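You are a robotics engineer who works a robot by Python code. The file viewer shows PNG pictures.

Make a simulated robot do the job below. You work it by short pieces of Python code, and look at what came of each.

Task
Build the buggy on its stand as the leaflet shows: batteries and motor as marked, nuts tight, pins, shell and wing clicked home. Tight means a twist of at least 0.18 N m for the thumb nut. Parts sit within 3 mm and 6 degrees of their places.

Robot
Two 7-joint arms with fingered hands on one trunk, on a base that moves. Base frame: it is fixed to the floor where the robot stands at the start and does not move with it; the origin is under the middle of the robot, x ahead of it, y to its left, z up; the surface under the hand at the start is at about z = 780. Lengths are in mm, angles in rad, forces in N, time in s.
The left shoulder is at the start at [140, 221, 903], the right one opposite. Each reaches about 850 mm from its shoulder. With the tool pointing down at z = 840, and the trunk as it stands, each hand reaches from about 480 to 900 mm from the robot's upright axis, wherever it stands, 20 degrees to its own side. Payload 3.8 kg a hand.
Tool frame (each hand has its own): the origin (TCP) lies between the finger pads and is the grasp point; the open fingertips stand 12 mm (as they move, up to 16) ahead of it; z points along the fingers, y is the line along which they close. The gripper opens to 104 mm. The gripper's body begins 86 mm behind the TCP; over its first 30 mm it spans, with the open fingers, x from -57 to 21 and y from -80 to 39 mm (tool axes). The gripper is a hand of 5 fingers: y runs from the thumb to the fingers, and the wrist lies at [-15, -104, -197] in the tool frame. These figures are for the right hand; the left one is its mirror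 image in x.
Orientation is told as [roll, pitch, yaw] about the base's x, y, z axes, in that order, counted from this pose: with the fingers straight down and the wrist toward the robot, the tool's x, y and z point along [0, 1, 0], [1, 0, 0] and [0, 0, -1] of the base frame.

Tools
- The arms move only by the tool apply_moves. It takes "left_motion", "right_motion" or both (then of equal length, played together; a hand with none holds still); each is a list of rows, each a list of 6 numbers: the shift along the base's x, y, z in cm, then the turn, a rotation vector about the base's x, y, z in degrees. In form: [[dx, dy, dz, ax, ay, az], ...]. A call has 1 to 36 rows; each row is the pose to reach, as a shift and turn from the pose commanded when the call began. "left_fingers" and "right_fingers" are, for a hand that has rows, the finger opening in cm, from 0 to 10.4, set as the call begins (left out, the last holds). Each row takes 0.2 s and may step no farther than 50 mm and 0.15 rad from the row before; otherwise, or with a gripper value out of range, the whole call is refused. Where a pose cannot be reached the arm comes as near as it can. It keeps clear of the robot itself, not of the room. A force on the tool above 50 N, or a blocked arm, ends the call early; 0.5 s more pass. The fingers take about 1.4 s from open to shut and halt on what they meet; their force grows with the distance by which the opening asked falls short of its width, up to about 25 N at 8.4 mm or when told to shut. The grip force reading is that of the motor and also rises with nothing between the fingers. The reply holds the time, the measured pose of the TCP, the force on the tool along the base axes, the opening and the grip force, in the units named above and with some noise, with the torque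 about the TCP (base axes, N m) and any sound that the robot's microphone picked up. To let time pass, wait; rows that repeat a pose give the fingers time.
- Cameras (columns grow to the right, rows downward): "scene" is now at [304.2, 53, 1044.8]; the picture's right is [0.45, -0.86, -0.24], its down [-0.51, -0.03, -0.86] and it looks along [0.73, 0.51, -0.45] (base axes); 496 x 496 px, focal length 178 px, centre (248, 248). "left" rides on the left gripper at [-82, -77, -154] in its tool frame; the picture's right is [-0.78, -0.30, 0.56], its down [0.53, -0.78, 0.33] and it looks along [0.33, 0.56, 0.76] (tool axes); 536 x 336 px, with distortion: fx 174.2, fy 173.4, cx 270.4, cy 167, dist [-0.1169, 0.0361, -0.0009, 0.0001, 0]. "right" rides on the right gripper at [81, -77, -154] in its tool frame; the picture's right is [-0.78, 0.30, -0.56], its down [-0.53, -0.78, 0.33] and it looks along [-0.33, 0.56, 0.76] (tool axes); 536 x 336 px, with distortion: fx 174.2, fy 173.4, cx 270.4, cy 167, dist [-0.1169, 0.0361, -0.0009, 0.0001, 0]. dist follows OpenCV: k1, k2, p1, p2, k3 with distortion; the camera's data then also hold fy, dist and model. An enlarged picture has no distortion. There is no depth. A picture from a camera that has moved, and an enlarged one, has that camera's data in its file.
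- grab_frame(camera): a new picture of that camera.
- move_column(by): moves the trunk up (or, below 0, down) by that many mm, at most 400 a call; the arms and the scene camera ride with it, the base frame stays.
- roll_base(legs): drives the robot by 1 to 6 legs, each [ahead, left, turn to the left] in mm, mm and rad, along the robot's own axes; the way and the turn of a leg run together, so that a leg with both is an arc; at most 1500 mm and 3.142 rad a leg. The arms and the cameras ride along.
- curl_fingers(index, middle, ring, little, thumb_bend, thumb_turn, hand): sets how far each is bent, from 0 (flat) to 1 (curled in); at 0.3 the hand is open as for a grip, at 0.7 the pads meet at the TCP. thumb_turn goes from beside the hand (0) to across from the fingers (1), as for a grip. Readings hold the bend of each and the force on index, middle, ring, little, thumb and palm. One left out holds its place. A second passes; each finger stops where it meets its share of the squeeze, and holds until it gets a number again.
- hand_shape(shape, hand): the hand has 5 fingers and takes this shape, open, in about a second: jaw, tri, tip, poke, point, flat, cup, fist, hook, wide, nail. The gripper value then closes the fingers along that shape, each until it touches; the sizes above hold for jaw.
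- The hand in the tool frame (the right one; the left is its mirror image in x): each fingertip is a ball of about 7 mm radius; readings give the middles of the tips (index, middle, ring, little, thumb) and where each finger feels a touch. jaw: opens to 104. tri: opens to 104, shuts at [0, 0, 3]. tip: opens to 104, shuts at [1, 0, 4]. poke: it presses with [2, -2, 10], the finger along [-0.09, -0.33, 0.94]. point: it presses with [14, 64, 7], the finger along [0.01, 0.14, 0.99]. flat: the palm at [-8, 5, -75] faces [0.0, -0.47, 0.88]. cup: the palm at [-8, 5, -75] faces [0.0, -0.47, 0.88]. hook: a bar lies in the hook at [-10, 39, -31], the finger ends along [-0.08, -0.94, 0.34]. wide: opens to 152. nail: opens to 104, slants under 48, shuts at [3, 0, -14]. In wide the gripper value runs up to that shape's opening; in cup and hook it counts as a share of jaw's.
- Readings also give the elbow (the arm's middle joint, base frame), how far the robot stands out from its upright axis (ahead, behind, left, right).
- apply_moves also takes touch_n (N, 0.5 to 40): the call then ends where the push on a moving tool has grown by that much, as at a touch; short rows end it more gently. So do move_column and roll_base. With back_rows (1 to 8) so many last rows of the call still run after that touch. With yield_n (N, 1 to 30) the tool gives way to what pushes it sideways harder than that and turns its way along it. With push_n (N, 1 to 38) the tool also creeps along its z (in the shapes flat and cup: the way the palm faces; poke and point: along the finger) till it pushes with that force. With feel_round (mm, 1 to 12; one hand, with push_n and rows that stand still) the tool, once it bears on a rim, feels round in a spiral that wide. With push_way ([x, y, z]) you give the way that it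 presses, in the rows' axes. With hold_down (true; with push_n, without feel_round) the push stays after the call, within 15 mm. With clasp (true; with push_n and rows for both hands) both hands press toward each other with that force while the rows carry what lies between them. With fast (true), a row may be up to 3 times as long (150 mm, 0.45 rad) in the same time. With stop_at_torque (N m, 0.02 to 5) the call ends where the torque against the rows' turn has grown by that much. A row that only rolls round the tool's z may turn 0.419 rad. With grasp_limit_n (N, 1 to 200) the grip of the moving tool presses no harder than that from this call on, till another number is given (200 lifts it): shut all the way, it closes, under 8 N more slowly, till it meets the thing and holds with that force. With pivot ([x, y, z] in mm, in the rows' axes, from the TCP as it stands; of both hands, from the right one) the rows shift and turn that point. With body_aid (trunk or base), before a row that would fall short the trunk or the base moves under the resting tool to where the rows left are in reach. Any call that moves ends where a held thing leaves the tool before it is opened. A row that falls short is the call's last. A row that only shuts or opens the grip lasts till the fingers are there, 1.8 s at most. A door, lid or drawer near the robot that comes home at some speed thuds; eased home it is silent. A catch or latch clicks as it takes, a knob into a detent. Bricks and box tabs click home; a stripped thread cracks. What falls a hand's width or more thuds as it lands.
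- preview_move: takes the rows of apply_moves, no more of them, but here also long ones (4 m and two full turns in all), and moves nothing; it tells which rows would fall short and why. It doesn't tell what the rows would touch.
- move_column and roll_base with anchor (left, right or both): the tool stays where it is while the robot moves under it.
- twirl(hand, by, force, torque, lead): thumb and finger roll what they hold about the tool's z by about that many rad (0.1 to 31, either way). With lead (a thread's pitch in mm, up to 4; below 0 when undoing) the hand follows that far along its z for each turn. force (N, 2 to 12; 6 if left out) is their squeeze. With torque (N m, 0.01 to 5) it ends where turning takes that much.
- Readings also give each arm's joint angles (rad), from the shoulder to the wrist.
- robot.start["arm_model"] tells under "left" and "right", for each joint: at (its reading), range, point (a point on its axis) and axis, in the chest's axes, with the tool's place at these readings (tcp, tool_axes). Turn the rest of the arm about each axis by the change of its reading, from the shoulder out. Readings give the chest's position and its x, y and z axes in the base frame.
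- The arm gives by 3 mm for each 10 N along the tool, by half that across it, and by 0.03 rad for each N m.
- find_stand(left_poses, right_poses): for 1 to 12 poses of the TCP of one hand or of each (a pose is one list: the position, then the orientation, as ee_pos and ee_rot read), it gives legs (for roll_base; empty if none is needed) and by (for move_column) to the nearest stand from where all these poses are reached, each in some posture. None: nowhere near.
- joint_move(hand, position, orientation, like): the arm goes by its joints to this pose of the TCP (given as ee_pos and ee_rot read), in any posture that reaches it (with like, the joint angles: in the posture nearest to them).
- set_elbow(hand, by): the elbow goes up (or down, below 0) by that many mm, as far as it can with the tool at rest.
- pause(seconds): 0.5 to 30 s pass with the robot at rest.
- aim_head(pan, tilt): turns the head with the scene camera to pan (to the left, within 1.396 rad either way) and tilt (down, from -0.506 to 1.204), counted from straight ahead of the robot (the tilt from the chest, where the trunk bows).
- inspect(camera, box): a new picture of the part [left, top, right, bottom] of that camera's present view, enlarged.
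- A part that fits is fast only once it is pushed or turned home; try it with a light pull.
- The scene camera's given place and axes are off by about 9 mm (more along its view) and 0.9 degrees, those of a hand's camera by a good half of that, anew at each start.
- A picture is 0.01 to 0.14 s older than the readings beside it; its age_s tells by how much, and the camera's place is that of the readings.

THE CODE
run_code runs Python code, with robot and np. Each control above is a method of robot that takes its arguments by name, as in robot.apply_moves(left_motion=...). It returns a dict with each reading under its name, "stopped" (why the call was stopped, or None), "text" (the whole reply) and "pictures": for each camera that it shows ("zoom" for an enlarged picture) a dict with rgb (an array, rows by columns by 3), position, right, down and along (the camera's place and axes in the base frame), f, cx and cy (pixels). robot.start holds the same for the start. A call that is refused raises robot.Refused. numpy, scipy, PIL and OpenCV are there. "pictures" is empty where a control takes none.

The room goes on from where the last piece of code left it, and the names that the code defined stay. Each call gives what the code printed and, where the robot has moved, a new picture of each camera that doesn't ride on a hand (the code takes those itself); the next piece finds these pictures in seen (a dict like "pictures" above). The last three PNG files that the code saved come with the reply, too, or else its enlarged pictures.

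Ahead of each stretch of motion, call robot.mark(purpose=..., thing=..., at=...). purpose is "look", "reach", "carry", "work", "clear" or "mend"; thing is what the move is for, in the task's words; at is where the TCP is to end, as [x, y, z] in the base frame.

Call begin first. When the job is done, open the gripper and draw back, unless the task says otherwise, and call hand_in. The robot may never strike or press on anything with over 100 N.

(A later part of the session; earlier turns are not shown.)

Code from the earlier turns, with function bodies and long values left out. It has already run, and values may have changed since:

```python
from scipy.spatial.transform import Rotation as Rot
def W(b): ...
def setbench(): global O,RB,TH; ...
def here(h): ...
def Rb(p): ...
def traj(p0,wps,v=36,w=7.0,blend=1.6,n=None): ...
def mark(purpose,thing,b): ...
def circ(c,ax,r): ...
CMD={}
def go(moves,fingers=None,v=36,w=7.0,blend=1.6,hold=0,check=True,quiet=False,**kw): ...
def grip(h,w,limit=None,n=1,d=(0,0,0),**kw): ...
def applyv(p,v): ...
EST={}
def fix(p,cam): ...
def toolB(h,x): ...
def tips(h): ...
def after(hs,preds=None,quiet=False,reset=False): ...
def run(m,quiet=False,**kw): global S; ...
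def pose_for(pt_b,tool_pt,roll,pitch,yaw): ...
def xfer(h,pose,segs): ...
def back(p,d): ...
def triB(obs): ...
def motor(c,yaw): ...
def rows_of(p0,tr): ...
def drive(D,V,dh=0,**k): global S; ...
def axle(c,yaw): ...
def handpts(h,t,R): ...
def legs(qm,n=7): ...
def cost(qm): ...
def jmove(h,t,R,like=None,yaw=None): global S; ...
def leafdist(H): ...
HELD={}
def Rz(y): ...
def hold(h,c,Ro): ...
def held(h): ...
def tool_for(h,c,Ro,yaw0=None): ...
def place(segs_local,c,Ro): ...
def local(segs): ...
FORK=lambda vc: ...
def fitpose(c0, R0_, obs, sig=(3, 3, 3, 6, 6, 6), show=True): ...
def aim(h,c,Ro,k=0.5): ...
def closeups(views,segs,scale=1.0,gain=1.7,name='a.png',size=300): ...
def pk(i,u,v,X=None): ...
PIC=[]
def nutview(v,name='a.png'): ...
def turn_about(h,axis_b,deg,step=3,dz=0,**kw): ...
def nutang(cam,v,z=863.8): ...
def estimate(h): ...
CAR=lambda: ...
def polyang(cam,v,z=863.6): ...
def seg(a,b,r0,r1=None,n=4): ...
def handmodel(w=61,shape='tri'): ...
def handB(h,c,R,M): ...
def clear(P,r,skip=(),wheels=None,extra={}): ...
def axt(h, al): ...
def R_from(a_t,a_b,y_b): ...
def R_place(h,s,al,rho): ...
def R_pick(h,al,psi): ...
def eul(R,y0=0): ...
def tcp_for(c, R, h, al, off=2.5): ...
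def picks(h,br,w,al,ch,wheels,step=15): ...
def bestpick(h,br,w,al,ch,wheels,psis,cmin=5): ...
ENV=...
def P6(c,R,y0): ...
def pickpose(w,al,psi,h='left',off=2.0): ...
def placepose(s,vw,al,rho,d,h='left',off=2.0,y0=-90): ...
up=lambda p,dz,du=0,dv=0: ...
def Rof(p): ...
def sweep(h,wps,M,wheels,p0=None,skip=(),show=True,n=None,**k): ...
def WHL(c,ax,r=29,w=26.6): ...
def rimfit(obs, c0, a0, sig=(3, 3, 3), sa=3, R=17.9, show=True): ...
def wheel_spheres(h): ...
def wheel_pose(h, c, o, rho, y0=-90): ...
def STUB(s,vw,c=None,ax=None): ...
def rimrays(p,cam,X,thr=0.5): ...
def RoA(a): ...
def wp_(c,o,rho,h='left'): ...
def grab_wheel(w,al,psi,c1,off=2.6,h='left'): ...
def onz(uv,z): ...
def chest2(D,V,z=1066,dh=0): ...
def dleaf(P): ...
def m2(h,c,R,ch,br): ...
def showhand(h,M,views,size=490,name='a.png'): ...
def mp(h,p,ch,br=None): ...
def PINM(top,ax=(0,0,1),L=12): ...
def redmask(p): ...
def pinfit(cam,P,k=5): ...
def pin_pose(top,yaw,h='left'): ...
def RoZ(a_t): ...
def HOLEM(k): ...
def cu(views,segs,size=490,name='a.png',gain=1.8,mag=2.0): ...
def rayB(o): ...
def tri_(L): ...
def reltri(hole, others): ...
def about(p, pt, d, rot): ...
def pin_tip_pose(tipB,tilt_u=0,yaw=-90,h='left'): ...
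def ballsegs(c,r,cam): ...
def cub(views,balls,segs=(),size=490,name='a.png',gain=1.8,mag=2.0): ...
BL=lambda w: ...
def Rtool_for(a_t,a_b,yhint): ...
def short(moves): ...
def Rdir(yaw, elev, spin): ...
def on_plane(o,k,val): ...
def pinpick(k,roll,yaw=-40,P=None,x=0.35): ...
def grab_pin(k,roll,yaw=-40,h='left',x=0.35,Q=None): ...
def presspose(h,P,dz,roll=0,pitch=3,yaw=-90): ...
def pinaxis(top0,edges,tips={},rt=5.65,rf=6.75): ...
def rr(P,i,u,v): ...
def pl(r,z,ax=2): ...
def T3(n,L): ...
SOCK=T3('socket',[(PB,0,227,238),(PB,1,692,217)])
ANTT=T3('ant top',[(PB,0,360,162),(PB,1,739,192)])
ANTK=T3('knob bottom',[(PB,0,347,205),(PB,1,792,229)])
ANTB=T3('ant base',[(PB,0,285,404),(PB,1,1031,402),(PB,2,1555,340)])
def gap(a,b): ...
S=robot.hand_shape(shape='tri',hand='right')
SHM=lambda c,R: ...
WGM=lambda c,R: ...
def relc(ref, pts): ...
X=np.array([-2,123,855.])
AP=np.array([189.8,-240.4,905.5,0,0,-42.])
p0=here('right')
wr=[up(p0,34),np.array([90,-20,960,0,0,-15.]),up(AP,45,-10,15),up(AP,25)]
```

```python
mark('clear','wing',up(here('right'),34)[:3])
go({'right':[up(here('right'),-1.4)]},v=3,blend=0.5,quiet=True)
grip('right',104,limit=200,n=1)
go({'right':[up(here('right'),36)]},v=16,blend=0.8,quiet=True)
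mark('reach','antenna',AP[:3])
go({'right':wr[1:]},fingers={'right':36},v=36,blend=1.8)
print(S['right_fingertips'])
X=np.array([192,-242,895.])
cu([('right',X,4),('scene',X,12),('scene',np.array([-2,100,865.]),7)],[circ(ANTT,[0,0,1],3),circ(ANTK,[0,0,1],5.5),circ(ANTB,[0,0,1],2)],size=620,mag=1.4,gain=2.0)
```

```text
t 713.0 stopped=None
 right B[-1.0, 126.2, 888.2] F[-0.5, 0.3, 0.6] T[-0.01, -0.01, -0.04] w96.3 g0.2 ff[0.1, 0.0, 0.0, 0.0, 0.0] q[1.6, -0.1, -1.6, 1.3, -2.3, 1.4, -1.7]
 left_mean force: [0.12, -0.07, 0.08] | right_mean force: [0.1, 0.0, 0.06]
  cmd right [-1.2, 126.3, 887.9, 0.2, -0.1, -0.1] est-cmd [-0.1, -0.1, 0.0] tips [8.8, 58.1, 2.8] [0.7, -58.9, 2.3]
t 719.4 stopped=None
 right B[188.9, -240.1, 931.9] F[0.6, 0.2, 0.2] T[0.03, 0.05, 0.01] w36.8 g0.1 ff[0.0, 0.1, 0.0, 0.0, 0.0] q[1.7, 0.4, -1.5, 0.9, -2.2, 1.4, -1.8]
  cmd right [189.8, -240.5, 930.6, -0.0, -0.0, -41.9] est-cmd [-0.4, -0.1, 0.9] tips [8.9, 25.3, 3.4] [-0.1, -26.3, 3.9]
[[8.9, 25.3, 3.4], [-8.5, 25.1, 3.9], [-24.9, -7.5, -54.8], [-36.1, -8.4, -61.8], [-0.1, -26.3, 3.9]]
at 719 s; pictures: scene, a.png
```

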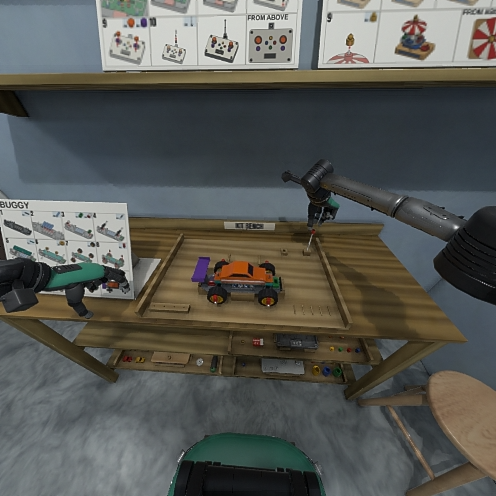

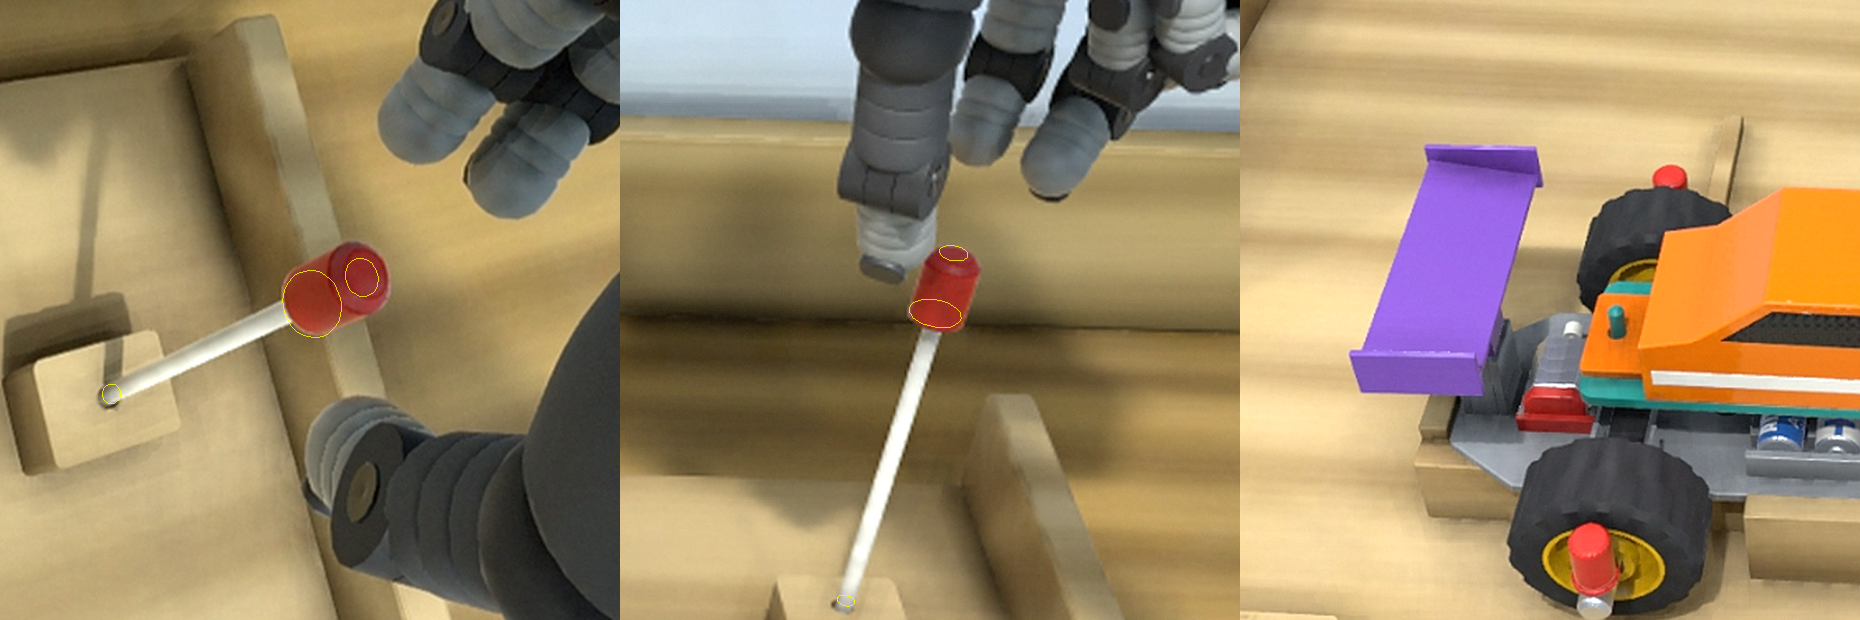

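```python
o=relc({'hole':{0:(109,397),1:(844,604)},'top':{0:(367,277),1:(954,255)},'kb':{0:(312,301),1:(937,315)}},{})
T=np.array([o['hole'][0]+0.5,o['hole'][1]-0.5,o['top'][2]-9.3+3.7,0,0,-42.]);T[:3]-=(EST['right'][0]-CMD['right'][0])@RB*0.5;print(T.round(1))
go({'right':[T]},v=10,touch_n=3.2)
assert not S['stopped']
cu([('right',X,5),('scene',X,14)],[],size=620,mag=1.4,gain=2.0)
```

```text
hole [ 188.8 -239.4  813.2]
top [ 193.9 -244.7  908.9]
kb [ 193.3 -244.   893.2]
[ 189.5 -239.9  902.9    0.     0.   -42. ]
t 721.1 stopped=None
 right B[189.3, -241.5, 901.9] F[0.4, 0.1, 0.7] T[0.02, -0.01, 0.04] w36.8 g0.0 ff[0.0, 0.0, 0.1, 0.0, 0.1] q[1.6, 0.4, -1.6, 0.9, -2.3, 1.4, -1.8]
  cmd right [189.5, -239.9, 902.9, -0.0, -0.1, -42.0] est-cmd [0.4, -1.0, -0.4] tips [8.9, 25.3, 3.4] [-0.1, -26.3, 3.9]
at 721 s; pictures: scene, a.png
```

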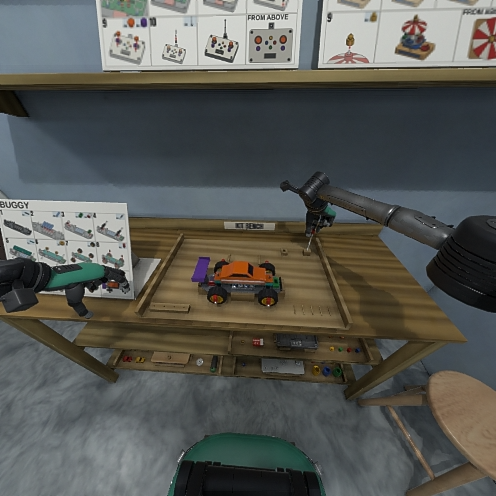

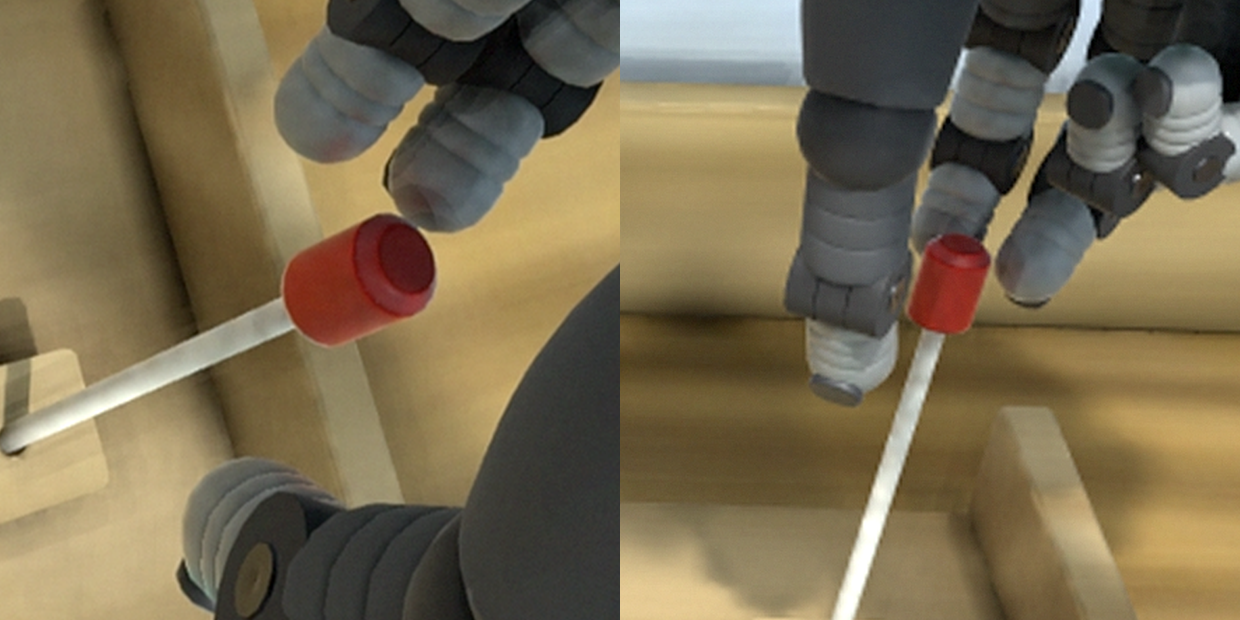

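```python
grip('right',0,limit=6,n=4,d=(0,0.3,0.3))
print(S['right_fingertips'])
X=np.array([190,-240,865.])
cu([('right',X,3),('scene',X,9)],[],size=700,mag=1.6,gain=2.0)
```

```text
t 723.8 stopped=None
 right B[189.3, -239.3, 903.4] F[-0.3, 0.2, 1.0] T[0.01, 0.04, 0.01] w5.8 g5.2 ff[1.6, 2.9, 0.0, 0.0, 3.4] q[1.6, 0.4, -1.6, 0.9, -2.3, 1.4, -1.8]
 left_mean force: [0.03, -0.15, -0.35] | right_mean force: [-0.03, 0.17, -0.01] | right_touch: [[4.8, 1.8, 4.1], [-4.9, 3.1, 3.4], -, -, [0.3, -8.2, 2.4]]
  cmd right [189.5, -239.6, 903.3, -0.1, -0.1, -41.9] est-cmd [-0.0, 0.2, -0.1] tips [8.9, 5.8, 3.8] [0.1, -13.1, 2.1]
[[8.9, 5.8, 3.8], [-8.4, 7.3, 4.0], [-24.6, -5.8, -62.2], [-36.9, -6.2, -68.5], [0.1, -13.1, 2.1]]
at 724 s; pictures: scene, a.png
```

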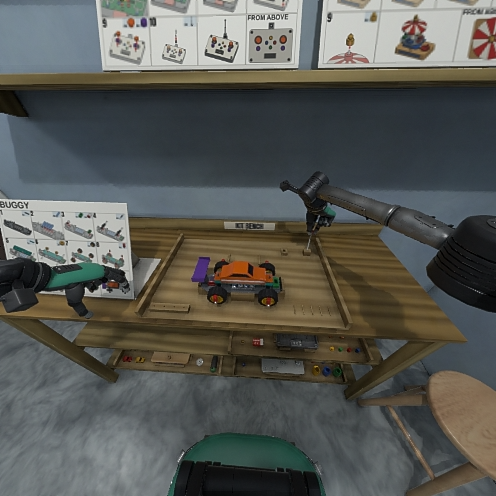

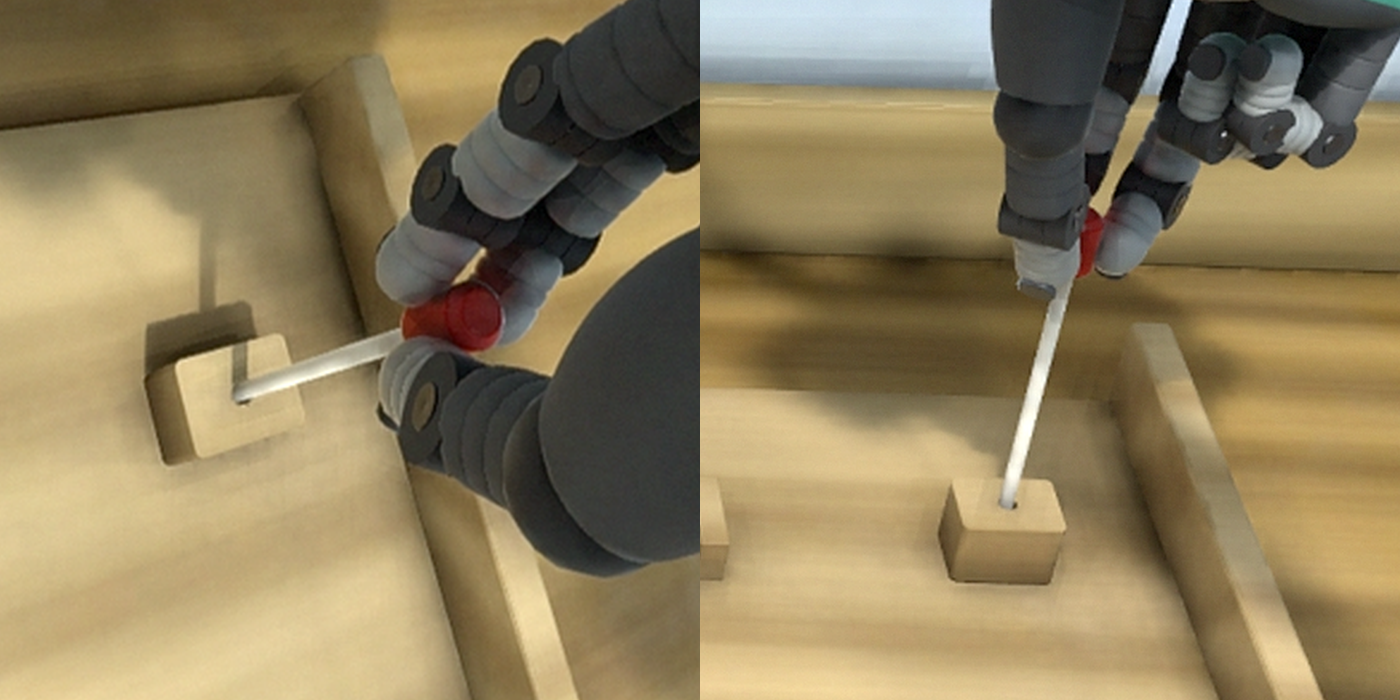

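```python
mark('carry','antenna',[29.6,49.5,955])
go({'right':[up(here('right'),18),up(here('right'),50)]},v=8,blend=1.0,touch_n=4)
print(S['right_fingertips'])
X=np.array([189,-239,895.])
cu([('right',X,3),('scene',X,9)],[],size=700,mag=1.6,gain=2.0)
```

```text
t 726.3 stopped=None
 right B[189.2, -239.8, 952.5] F[-0.9, 0.3, -0.3] T[-0.03, 0.03, 0.02] w6.1 g6.2 ff[1.8, 2.7, 0.2, 0.0, 4.1] q[1.7, 0.4, -1.5, 0.9, -2.2, 1.4, -1.8]
 right_touch: [[5.2, 2.1, 4.4], [-4.7, 2.8, 3.3], -, -, [-0.7, -6.0, 3.1]]
  cmd right [189.5, -239.7, 953.2, -0.1, -0.1, -41.9] est-cmd [-0.2, -0.6, -0.3] tips [9.7, 4.8, 3.5] [-0.1, -12.6, 1.4]
[[9.7, 4.8, 3.5], [-9.9, 7.6, 3.3], [-24.2, -5.3, -64.6], [-36.7, -5.5, -70.5], [-0.1, -12.6, 1.4]]
at 726 s; pictures: scene, a.png
```

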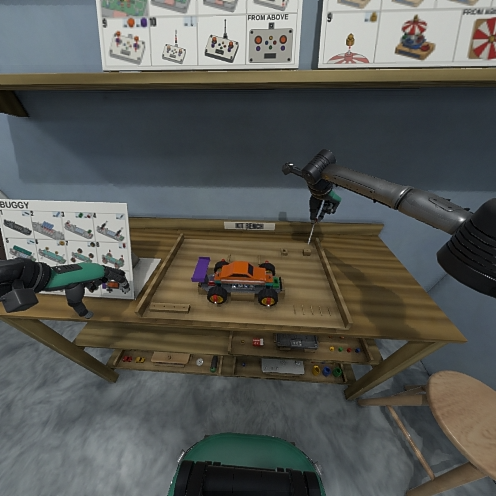

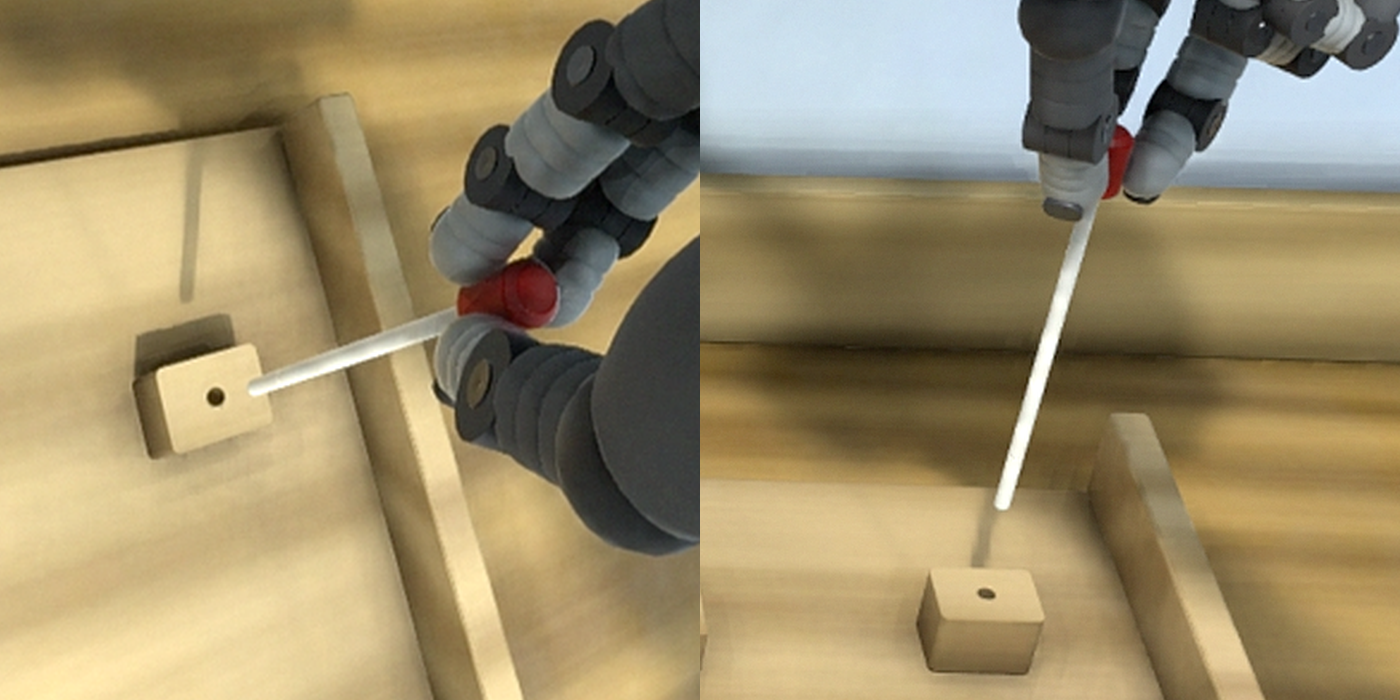

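```python
o=relc({'hole':{0:(215,397),1:(986,593)},'c1':{0:(174,452),1:(933,620)}},{'tip':{0:(255,387),1:(1002,505)},'top':{0:(538,294),1:(1116,131)}})
ax=o['top']-o['tip'];LA=np.linalg.norm(ax);ax/=LA;print(LA,ax.round(3))
Ra=Rot.align_vectors([ax],[[0,0,1]])[0].as_matrix();hold('right',o['tip'],Ra@Rz(-42));print(HELD['right'][0].round(1))
TA=tool_for('right',np.array([29.6,49.6,842.3+14]),Rz(-46));print(TA.round(1))
p0=here('right');wr=[up(p0,22,-25,40),np.array([100,-40,985,TA[3],TA[4],-44.]),up(TA,28,22,-8),up(TA,14,3,0),TA]
sweep('right',wr,handmodel(10,'tri'),[],blend=10,skip=('ant',))
cA,RA=HELD['right'];AM=np.array([np.r_[cA+RA[:,2]*s,1.8] for s in np.linspace(0,90,31)])
print(min([clear(p[:3]+AM[:,:3]@Rof(p).T,AM[:,3],wheels=[],skip=('ant',))+(p.round(0).tolist(),) for p in traj(p0,wr,10,3,6)],key=lambda x:x[0]));print(short({'right':wr+[up(TA,-30)]}))
```

```text
hole [ 188.9 -240.2  812.9]
c1 [ 178.8 -225.5  811.4]
tip [ 188.1 -237.8  844.6] [0.63, 0.63]
top [ 188.2 -240.7  959.3] [1.12, 1.12]
114.7185793649196 [ 0.001 -0.025  1.   ]
[  1.3  -2.8 108.3]
[ 30.7  49.8 964.6  -1.2  -1.2 -45.8]
least clearance (53.1, 'cabin', 26, [31.0, 50.0, 965.0, -1.0, -1.0, -46.0])
(2.2, 'FL', 0, [34.0, 49.0, 971.0, -1.0, -1.0, -46.0])
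ok
at 726 s; pictures: scene
```

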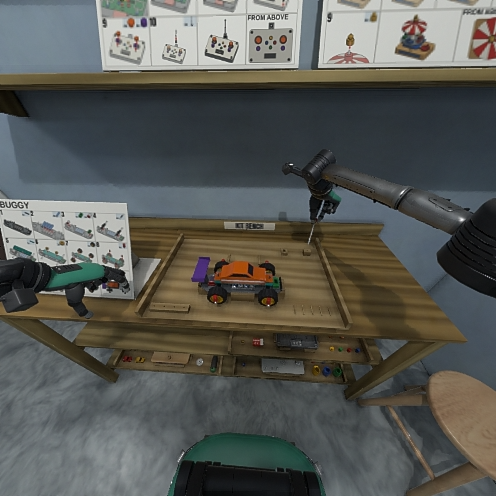

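```python
wr[-1]=up(TA,0,1,0)
go({'right':wr},v=28,blend=2.0)
print(S['right_fingertips'])
c,R=held('right');print(c.round(1))
X=np.array([29.6,49.5,850.])
cu([('right',X,7),('scene',X+[0,0,70],9),('left',X+[0,0,70],4)],[W(np.array([c,c+R[:,2]*114])),circ(SOCK,[0,0,1],2.8)],size=620,mag=1.4,gain=2.4)
```

```text
t 729.8 stopped=None
 right B[31.3, 50.6, 964.3] F[-0.3, -0.3, 0.3] T[0.03, 0.0, -0.02] w6.1 g5.7 ff[1.8, 3.6, 0.0, 0.1, 4.4] q[1.8, -0.2, -1.6, 1.0, -2.1, 1.9, -1.2]
 right_touch: [[3.5, 1.7, 4.2], [-5.2, 2.4, 3.1], -, -, [-1.3, -6.2, 2.6]]
  cmd right [31.6, 49.6, 964.6, -1.2, -1.2, -45.9] est-cmd [-0.2, 0.4, -0.2] tips [9.7, 4.8, 3.5] [-0.2, -12.8, 2.0]
[[9.7, 4.8, 3.5], [-9.9, 7.6, 3.3], [-24.2, -5.3, -64.6], [-36.7, -5.5, -70.5], [-0.2, -12.8, 2.0]]
[ 30.4  49.8 856. ]
at 730 s; pictures: scene, a.png
```

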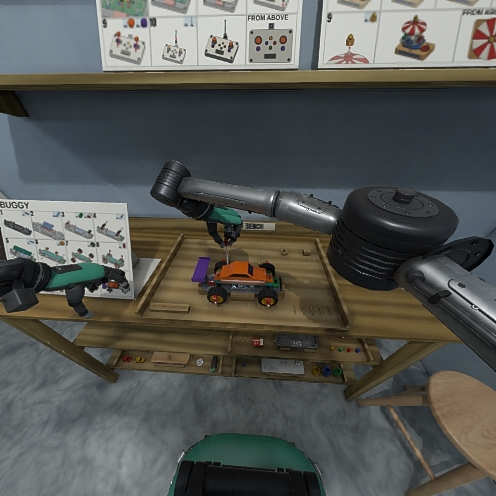

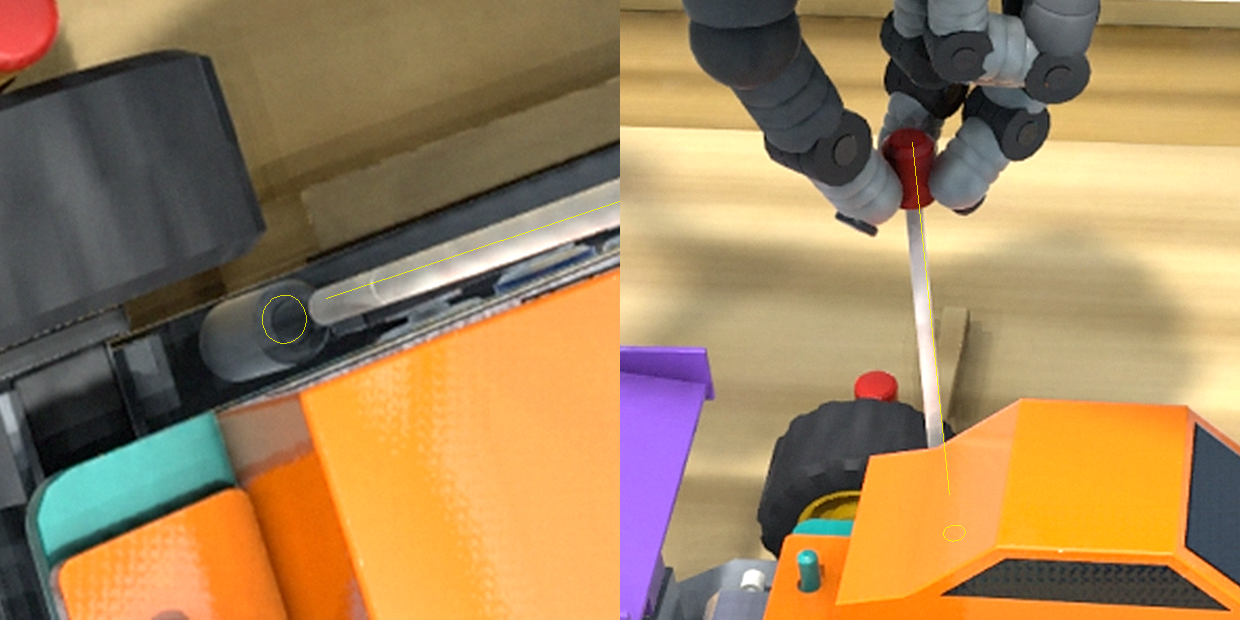

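```python
PA=list(PIC)
cu([('right',np.array([29.6,49.5,848.]),14),('right',np.array([30,70,858.]),3.2),('scene',np.array([30,62,890.]),12)],[],size=620,mag=1.5,gain=3.0)
```

```text
at 730 s; pictures: a.png
```

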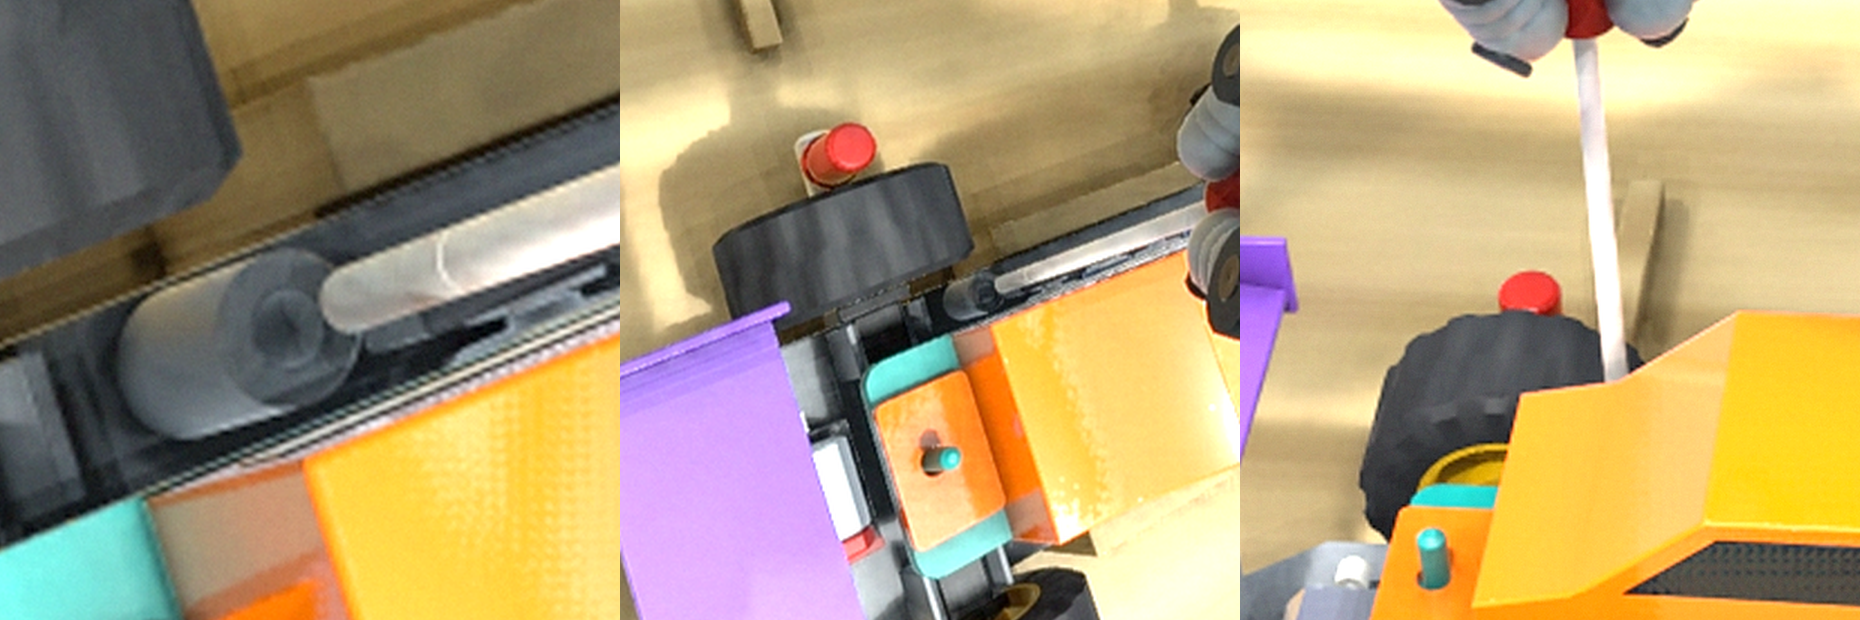

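```python
ref={'pinFL':{1:(852,146),2:(1529,289)},'peg':{1:(952,458),2:(1431,535)},'shellcorner':{1:(994,324),2:(1520,394)}}
Xs={n:tri_([rayB(pk(i,*uv)) for i,uv in ob.items()]) for n,ob in ref.items()}
sh={1:[],2:[]}
for n,ob in ref.items():
    print(n,Xs[n][0].round(1),Xs[n][1])
    for i,uv in ob.items():
        o_,d=rayB(pk(i,*uv));e=Xs[n][0]-o_;sh[i].append(e-d*(e@d))
sh={i:np.mean(v,0) for i,v in sh.items()};sh[0]=sh[1]
ry=lambda i,u,v:(rayB(pk(i,u,v))[0]+sh[i],rayB(pk(i,u,v))[1])
a=ry(2,1586,45);b=ry(2,1616,372);nrm=np.cross(a[1],b[1]);nrm/=np.linalg.norm(nrm)
def onrod(r): o_,d=r;return o_+d*((a[0]-o_)@nrm)/(d@nrm)
tip=onrod(ry(0,345,298));mid=onrod(ry(1,1200,212));line=onrod(ry(0,468,259));print('tip',tip.round(1),'line',line.round(1),'upper',mid.round(1))
dz=Xs['peg'][0][2]-866.3
for z in (842.3+dz,): so=pl(ry(0,293,326),z);print('socket',so.round(1))
print((tip-so).round(1))
```

```text
pinFL [ 71.9  75.6 855.1] [0.69, 0.69]
peg [ -1.1  78.9 866.6] [0.68, 0.68]
shellcorner [ 22.1  66.2 878.1] [1.16, 1.16]
tip [ 29.3  51.1 855.2] line [ 29.2  50.9 872.5] upper [ 30.4  50.3 944.6]
socket [ 28.6  49.4 842.6]
[ 0.8  1.8 12.6]
at 730 s; pictures: none, as the robot has not moved
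```

```python
p0=here('right');go({'right':[up(p0,-4,-0.8,-1.9),up(p0,-11,-0.8,-1.9)]},v=4,blend=0.8)
cu([('right',np.array([29.6,49.5,845.]),14),('scene',np.array([30,62,885.]),12)],[],size=620,mag=1.5,gain=3.0)
```

```text
t 731.1 stopped=None
 right B[30.9, 47.9, 954.8] F[-0.1, -0.8, 0.3] T[-0.04, 0.03, 0.0] w6.1 g6.1 ff[1.8, 3.5, 0.0, 0.0, 4.6] q[1.7, -0.2, -1.6, 1.1, -2.1, 1.9, -1.2]
 right_touch: [[4.2, 1.5, 4.4], [-4.6, 3.2, 2.5], -, -, [-0.8, -5.4, 2.5]]
  cmd right [30.8, 47.6, 953.6, -1.2, -1.2, -45.9] est-cmd [0.0, -0.1, 0.4] tips [9.7, 4.8, 3.5] [-0.2, -12.8, 2.0]
at 731 s; pictures: scene, a.png
```

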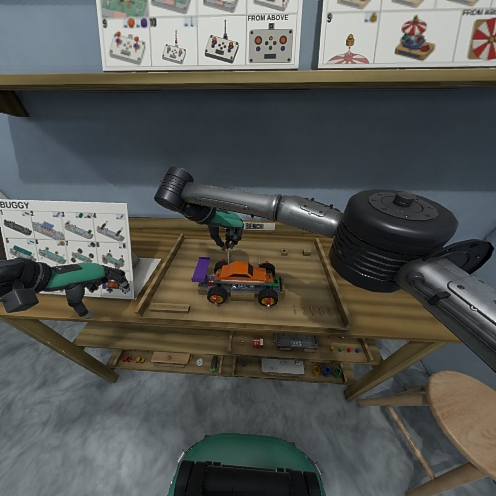

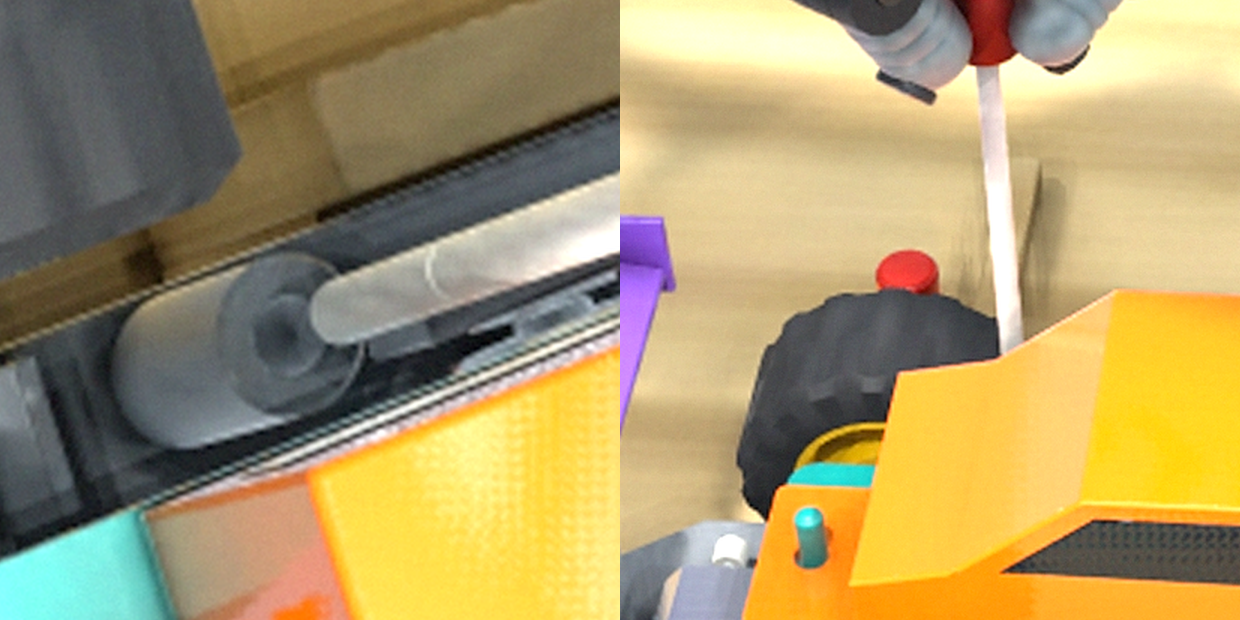

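```python
cu([('right',np.array([29.6,49.5,845.]),14),('right',np.array([30,70,858.]),3.2),('scene',np.array([30,62,885.]),12)],[],size=620,mag=1.5,gain=3.0)
```

```text
at 731 s; pictures: a.png
```

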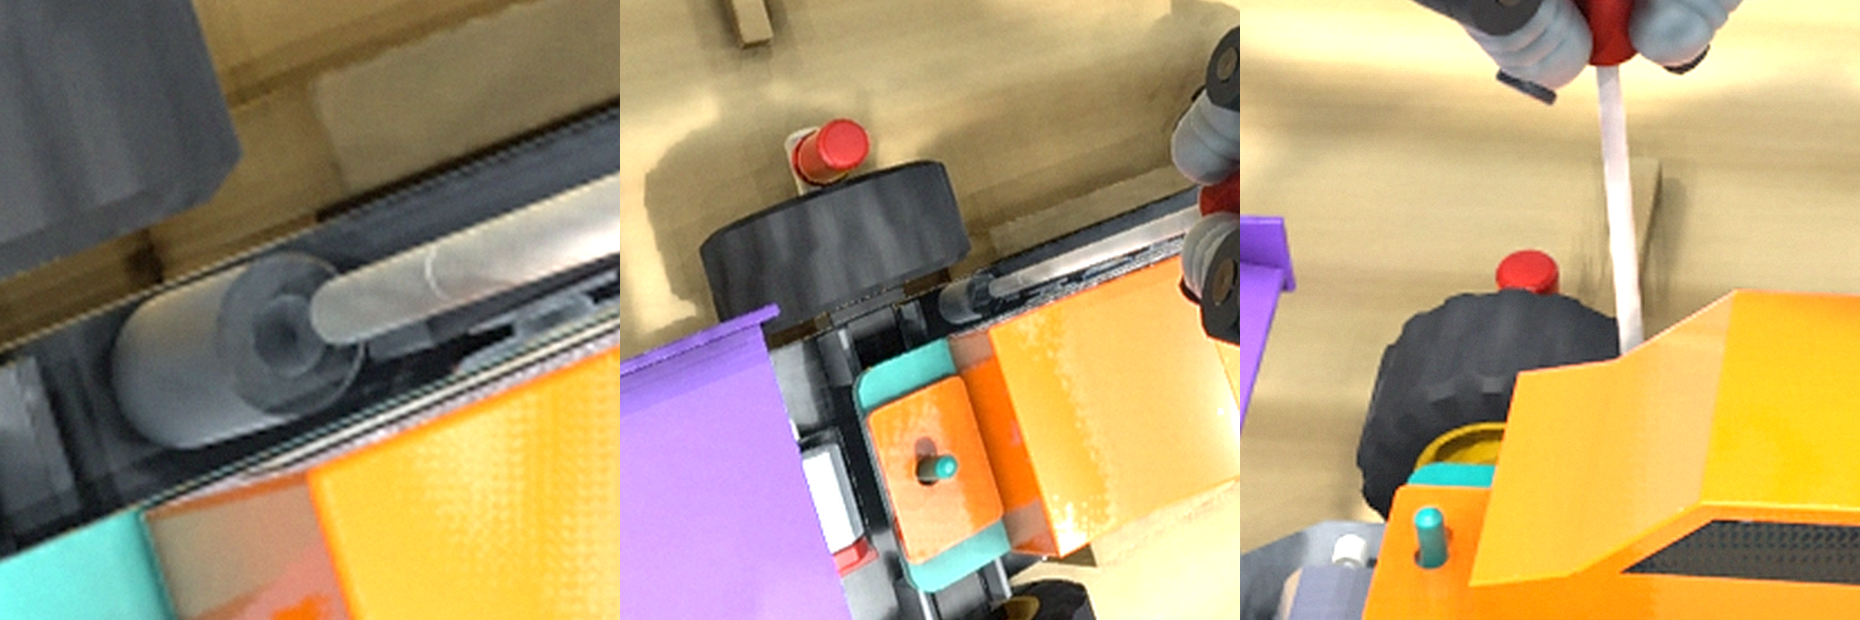

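```python
def antoff(ref,ra,rb,tp,so,upper):
    Xs={n:tri_([rayB(pk(i,*uv)) for i,uv in ob.items()]) for n,ob in ref.items()};sh={1:[],2:[]}
    for n,ob in ref.items():
        print(n,Xs[n][0].round(1),Xs[n][1])
        for i,uv in ob.items():
            o_,d=rayB(pk(i,*uv));e=Xs[n][0]-o_;sh[i].append(e-d*(e@d))
    sh={i:np.mean(v,0) for i,v in sh.items()};sh[0]=sh[1]
    ry=lambda i,u,v:(rayB(pk(i,u,v))[0]+sh[i],rayB(pk(i,u,v))[1])
    a=ry(2,*ra);b=ry(2,*rb);nrm=np.cross(a[1],b[1]);nrm/=np.linalg.norm(nrm)
    onrod=lambda r:r[0]+r[1]*((a[0]-r[0])@nrm)/(r[1]@nrm)
    tip=onrod(ry(0,*tp));mid=onrod(ry(1,*upper));s=pl(ry(0,*so),842.3+Xs['peg'][0][2]-866.3);print('tip',tip.round(1),'upper',mid.round(1),'socket',s.round(1),'off',(tip-s).round(1))
    for h in(2,3,4): print(h,(pl(ry(0,*tp),s[2]+h)-s).round(1))
antoff({'pinFL':{1:(843,143),2:(1527,268)},'peg':{1:(946,466),2:(1428,514)},'shellcorner':{1:(990,330),2:(1519,373)}},(1607,70),(1631,345),(337,313),(290,333),(1192,217))
print(held('right')[0].round(1))
```

```text
pinFL [ 72.1  76.2 854.4] [0.07, 0.07]
peg [ -0.8  79.7 865.9] [0.06, 0.06]
shellcorner [ 22.   66.8 877.5] [0.14, 0.14]
tip [ 28.9  48.6 846.4] upper [ 30.2  47.9 934.7] socket [ 28.7  49.9 841.9] off [ 0.2 -1.3  4.6]
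2 [ 0.1 -2.4  2. ]
3 [ 0.2 -2.   3. ]
4 [ 0.2 -1.5  4. ]
[ 29.7  47.4 845.7]
at 731 s; pictures: none, as the robot has not moved
```

```python
mark('work','antenna',[30.6,49.1,936])
p0=here('right');go({'right':[up(p0,-1.5,-0.2,1.5),up(p0,-6.5,-0.2,1.5)]},v=1.8,blend=0.6,touch_n=3)
cu([('right',np.array([29.6,49.5,845.]),14),('scene',np.array([30,62,885.]),12)],[],size=620,mag=1.5,gain=3.0)
```

```text
t 732.4 stopped=None
 right B[30.3, 50.0, 947.0] F[0.9, -0.4, -0.2] T[-0.01, 0.02, 0.0] w6.1 g6.6 ff[2.1, 3.3, 0.0, 0.0, 4.5] q[1.7, -0.2, -1.6, 1.1, -2.1, 1.8, -1.2]
 right_touch: [[5.6, 1.3, 3.2], [-4.5, 4.5, 3.1], -, -, [-0.8, -5.4, 2.5]]
  cmd right [30.7, 49.1, 947.1, -1.2, -1.1, -45.9] est-cmd [-0.3, 0.4, -0.3] tips [9.7, 4.8, 3.5] [-0.2, -12.7, 1.8]
at 732 s; pictures: scene, a.png
```

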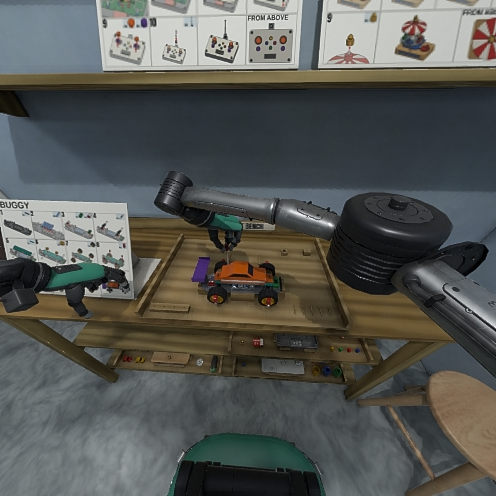

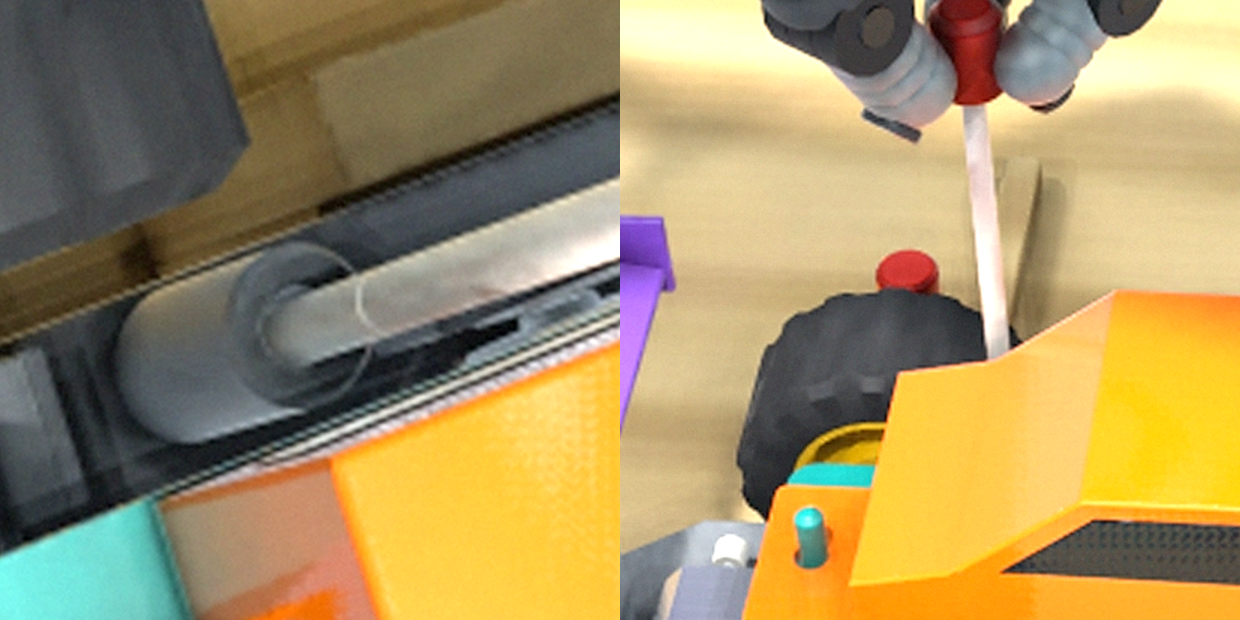

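```python
p0=here('right');go({'right':[up(p0,-3,-0.6,0.1),up(p0,-17,-0.8,0.1)]},v=2.2,blend=0.6,touch_n=3)
cu([('right',np.array([29.6,49.5,845.]),14),('scene',np.array([30,62,885.]),12)],[],size=620,mag=1.5,gain=3.0)
```

```text
t 734.9 stopped=stopped in row 9 (right hand): the force on the tool changed by as much as was asked; the commanded pose now lies on the row's line, as far along as the tool got
 right B[28.9, 49.5, 933.5] F[0.1, 0.8, 1.4] T[0.01, -0.02, 0.03] w6.2 g5.8 ff[2.3, 3.8, 0.1, 0.0, 4.9] q[1.7, -0.2, -1.6, 1.1, -2.2, 1.8, -1.2]
 right_touch: [[4.7, 2.4, 3.8], [-4.5, 3.2, 2.4], -, -, [-1.7, -6.2, 1.9]] | stopped in row 9 (right hand): the force on the tool changed by as much as was asked; the commanded pose now lies on the row's line, as far along as the tool got
  cmd right [29.9, 49.5, 933.4, -1.2, -1.1, -45.9] est-cmd [-0.3, -0.0, 0.2] tips [9.7, 4.8, 3.5] [-0.2, -12.7, 1.8]
at 735 s; pictures: scene, a.png
```

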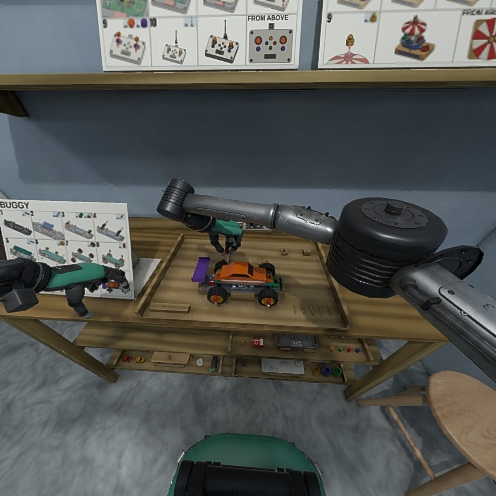

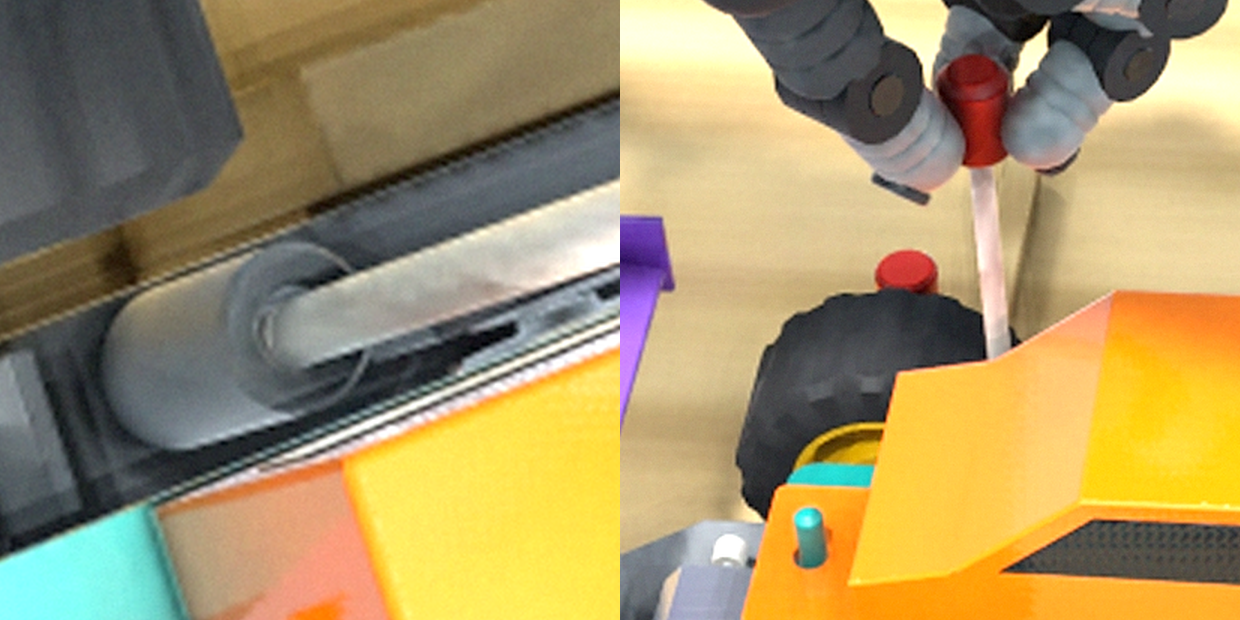

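```python
p0=here('right');go({'right':[up(p0,-2.2)]},v=1.2,blend=0.6,hold=2)
cu([('right',np.array([29.6,49.5,845.]),14),('scene',np.array([30,62,885.]),12)],[],size=620,mag=1.5,gain=3.0)
```

```text
t 735.9 stopped=None
 right B[28.9, 49.9, 933.0] F[0.2, -0.0, 4.6] T[0.0, 0.01, -0.02] w6.2 g6.3 ff[2.3, 3.9, 0.0, 0.0, 5.2] q[1.7, -0.2, -1.6, 1.1, -2.2, 1.8, -1.2]
 left_mean force: [0.44, -0.2, 0.16] | right_mean force: [0.26, -0.05, 4.57] | right_touch: [[5.0, 2.0, 4.0], [-4.5, 2.9, 3.0], -, -, [-0.7, -5.6, 1.4]]
  cmd right [29.9, 49.5, 931.2, -1.2, -1.1, -45.9] est-cmd [0.2, 0.3, 1.5] tips [9.7, 4.8, 3.5] [-0.2, -12.7, 1.8]
at 736 s; pictures: scene, a.png
```

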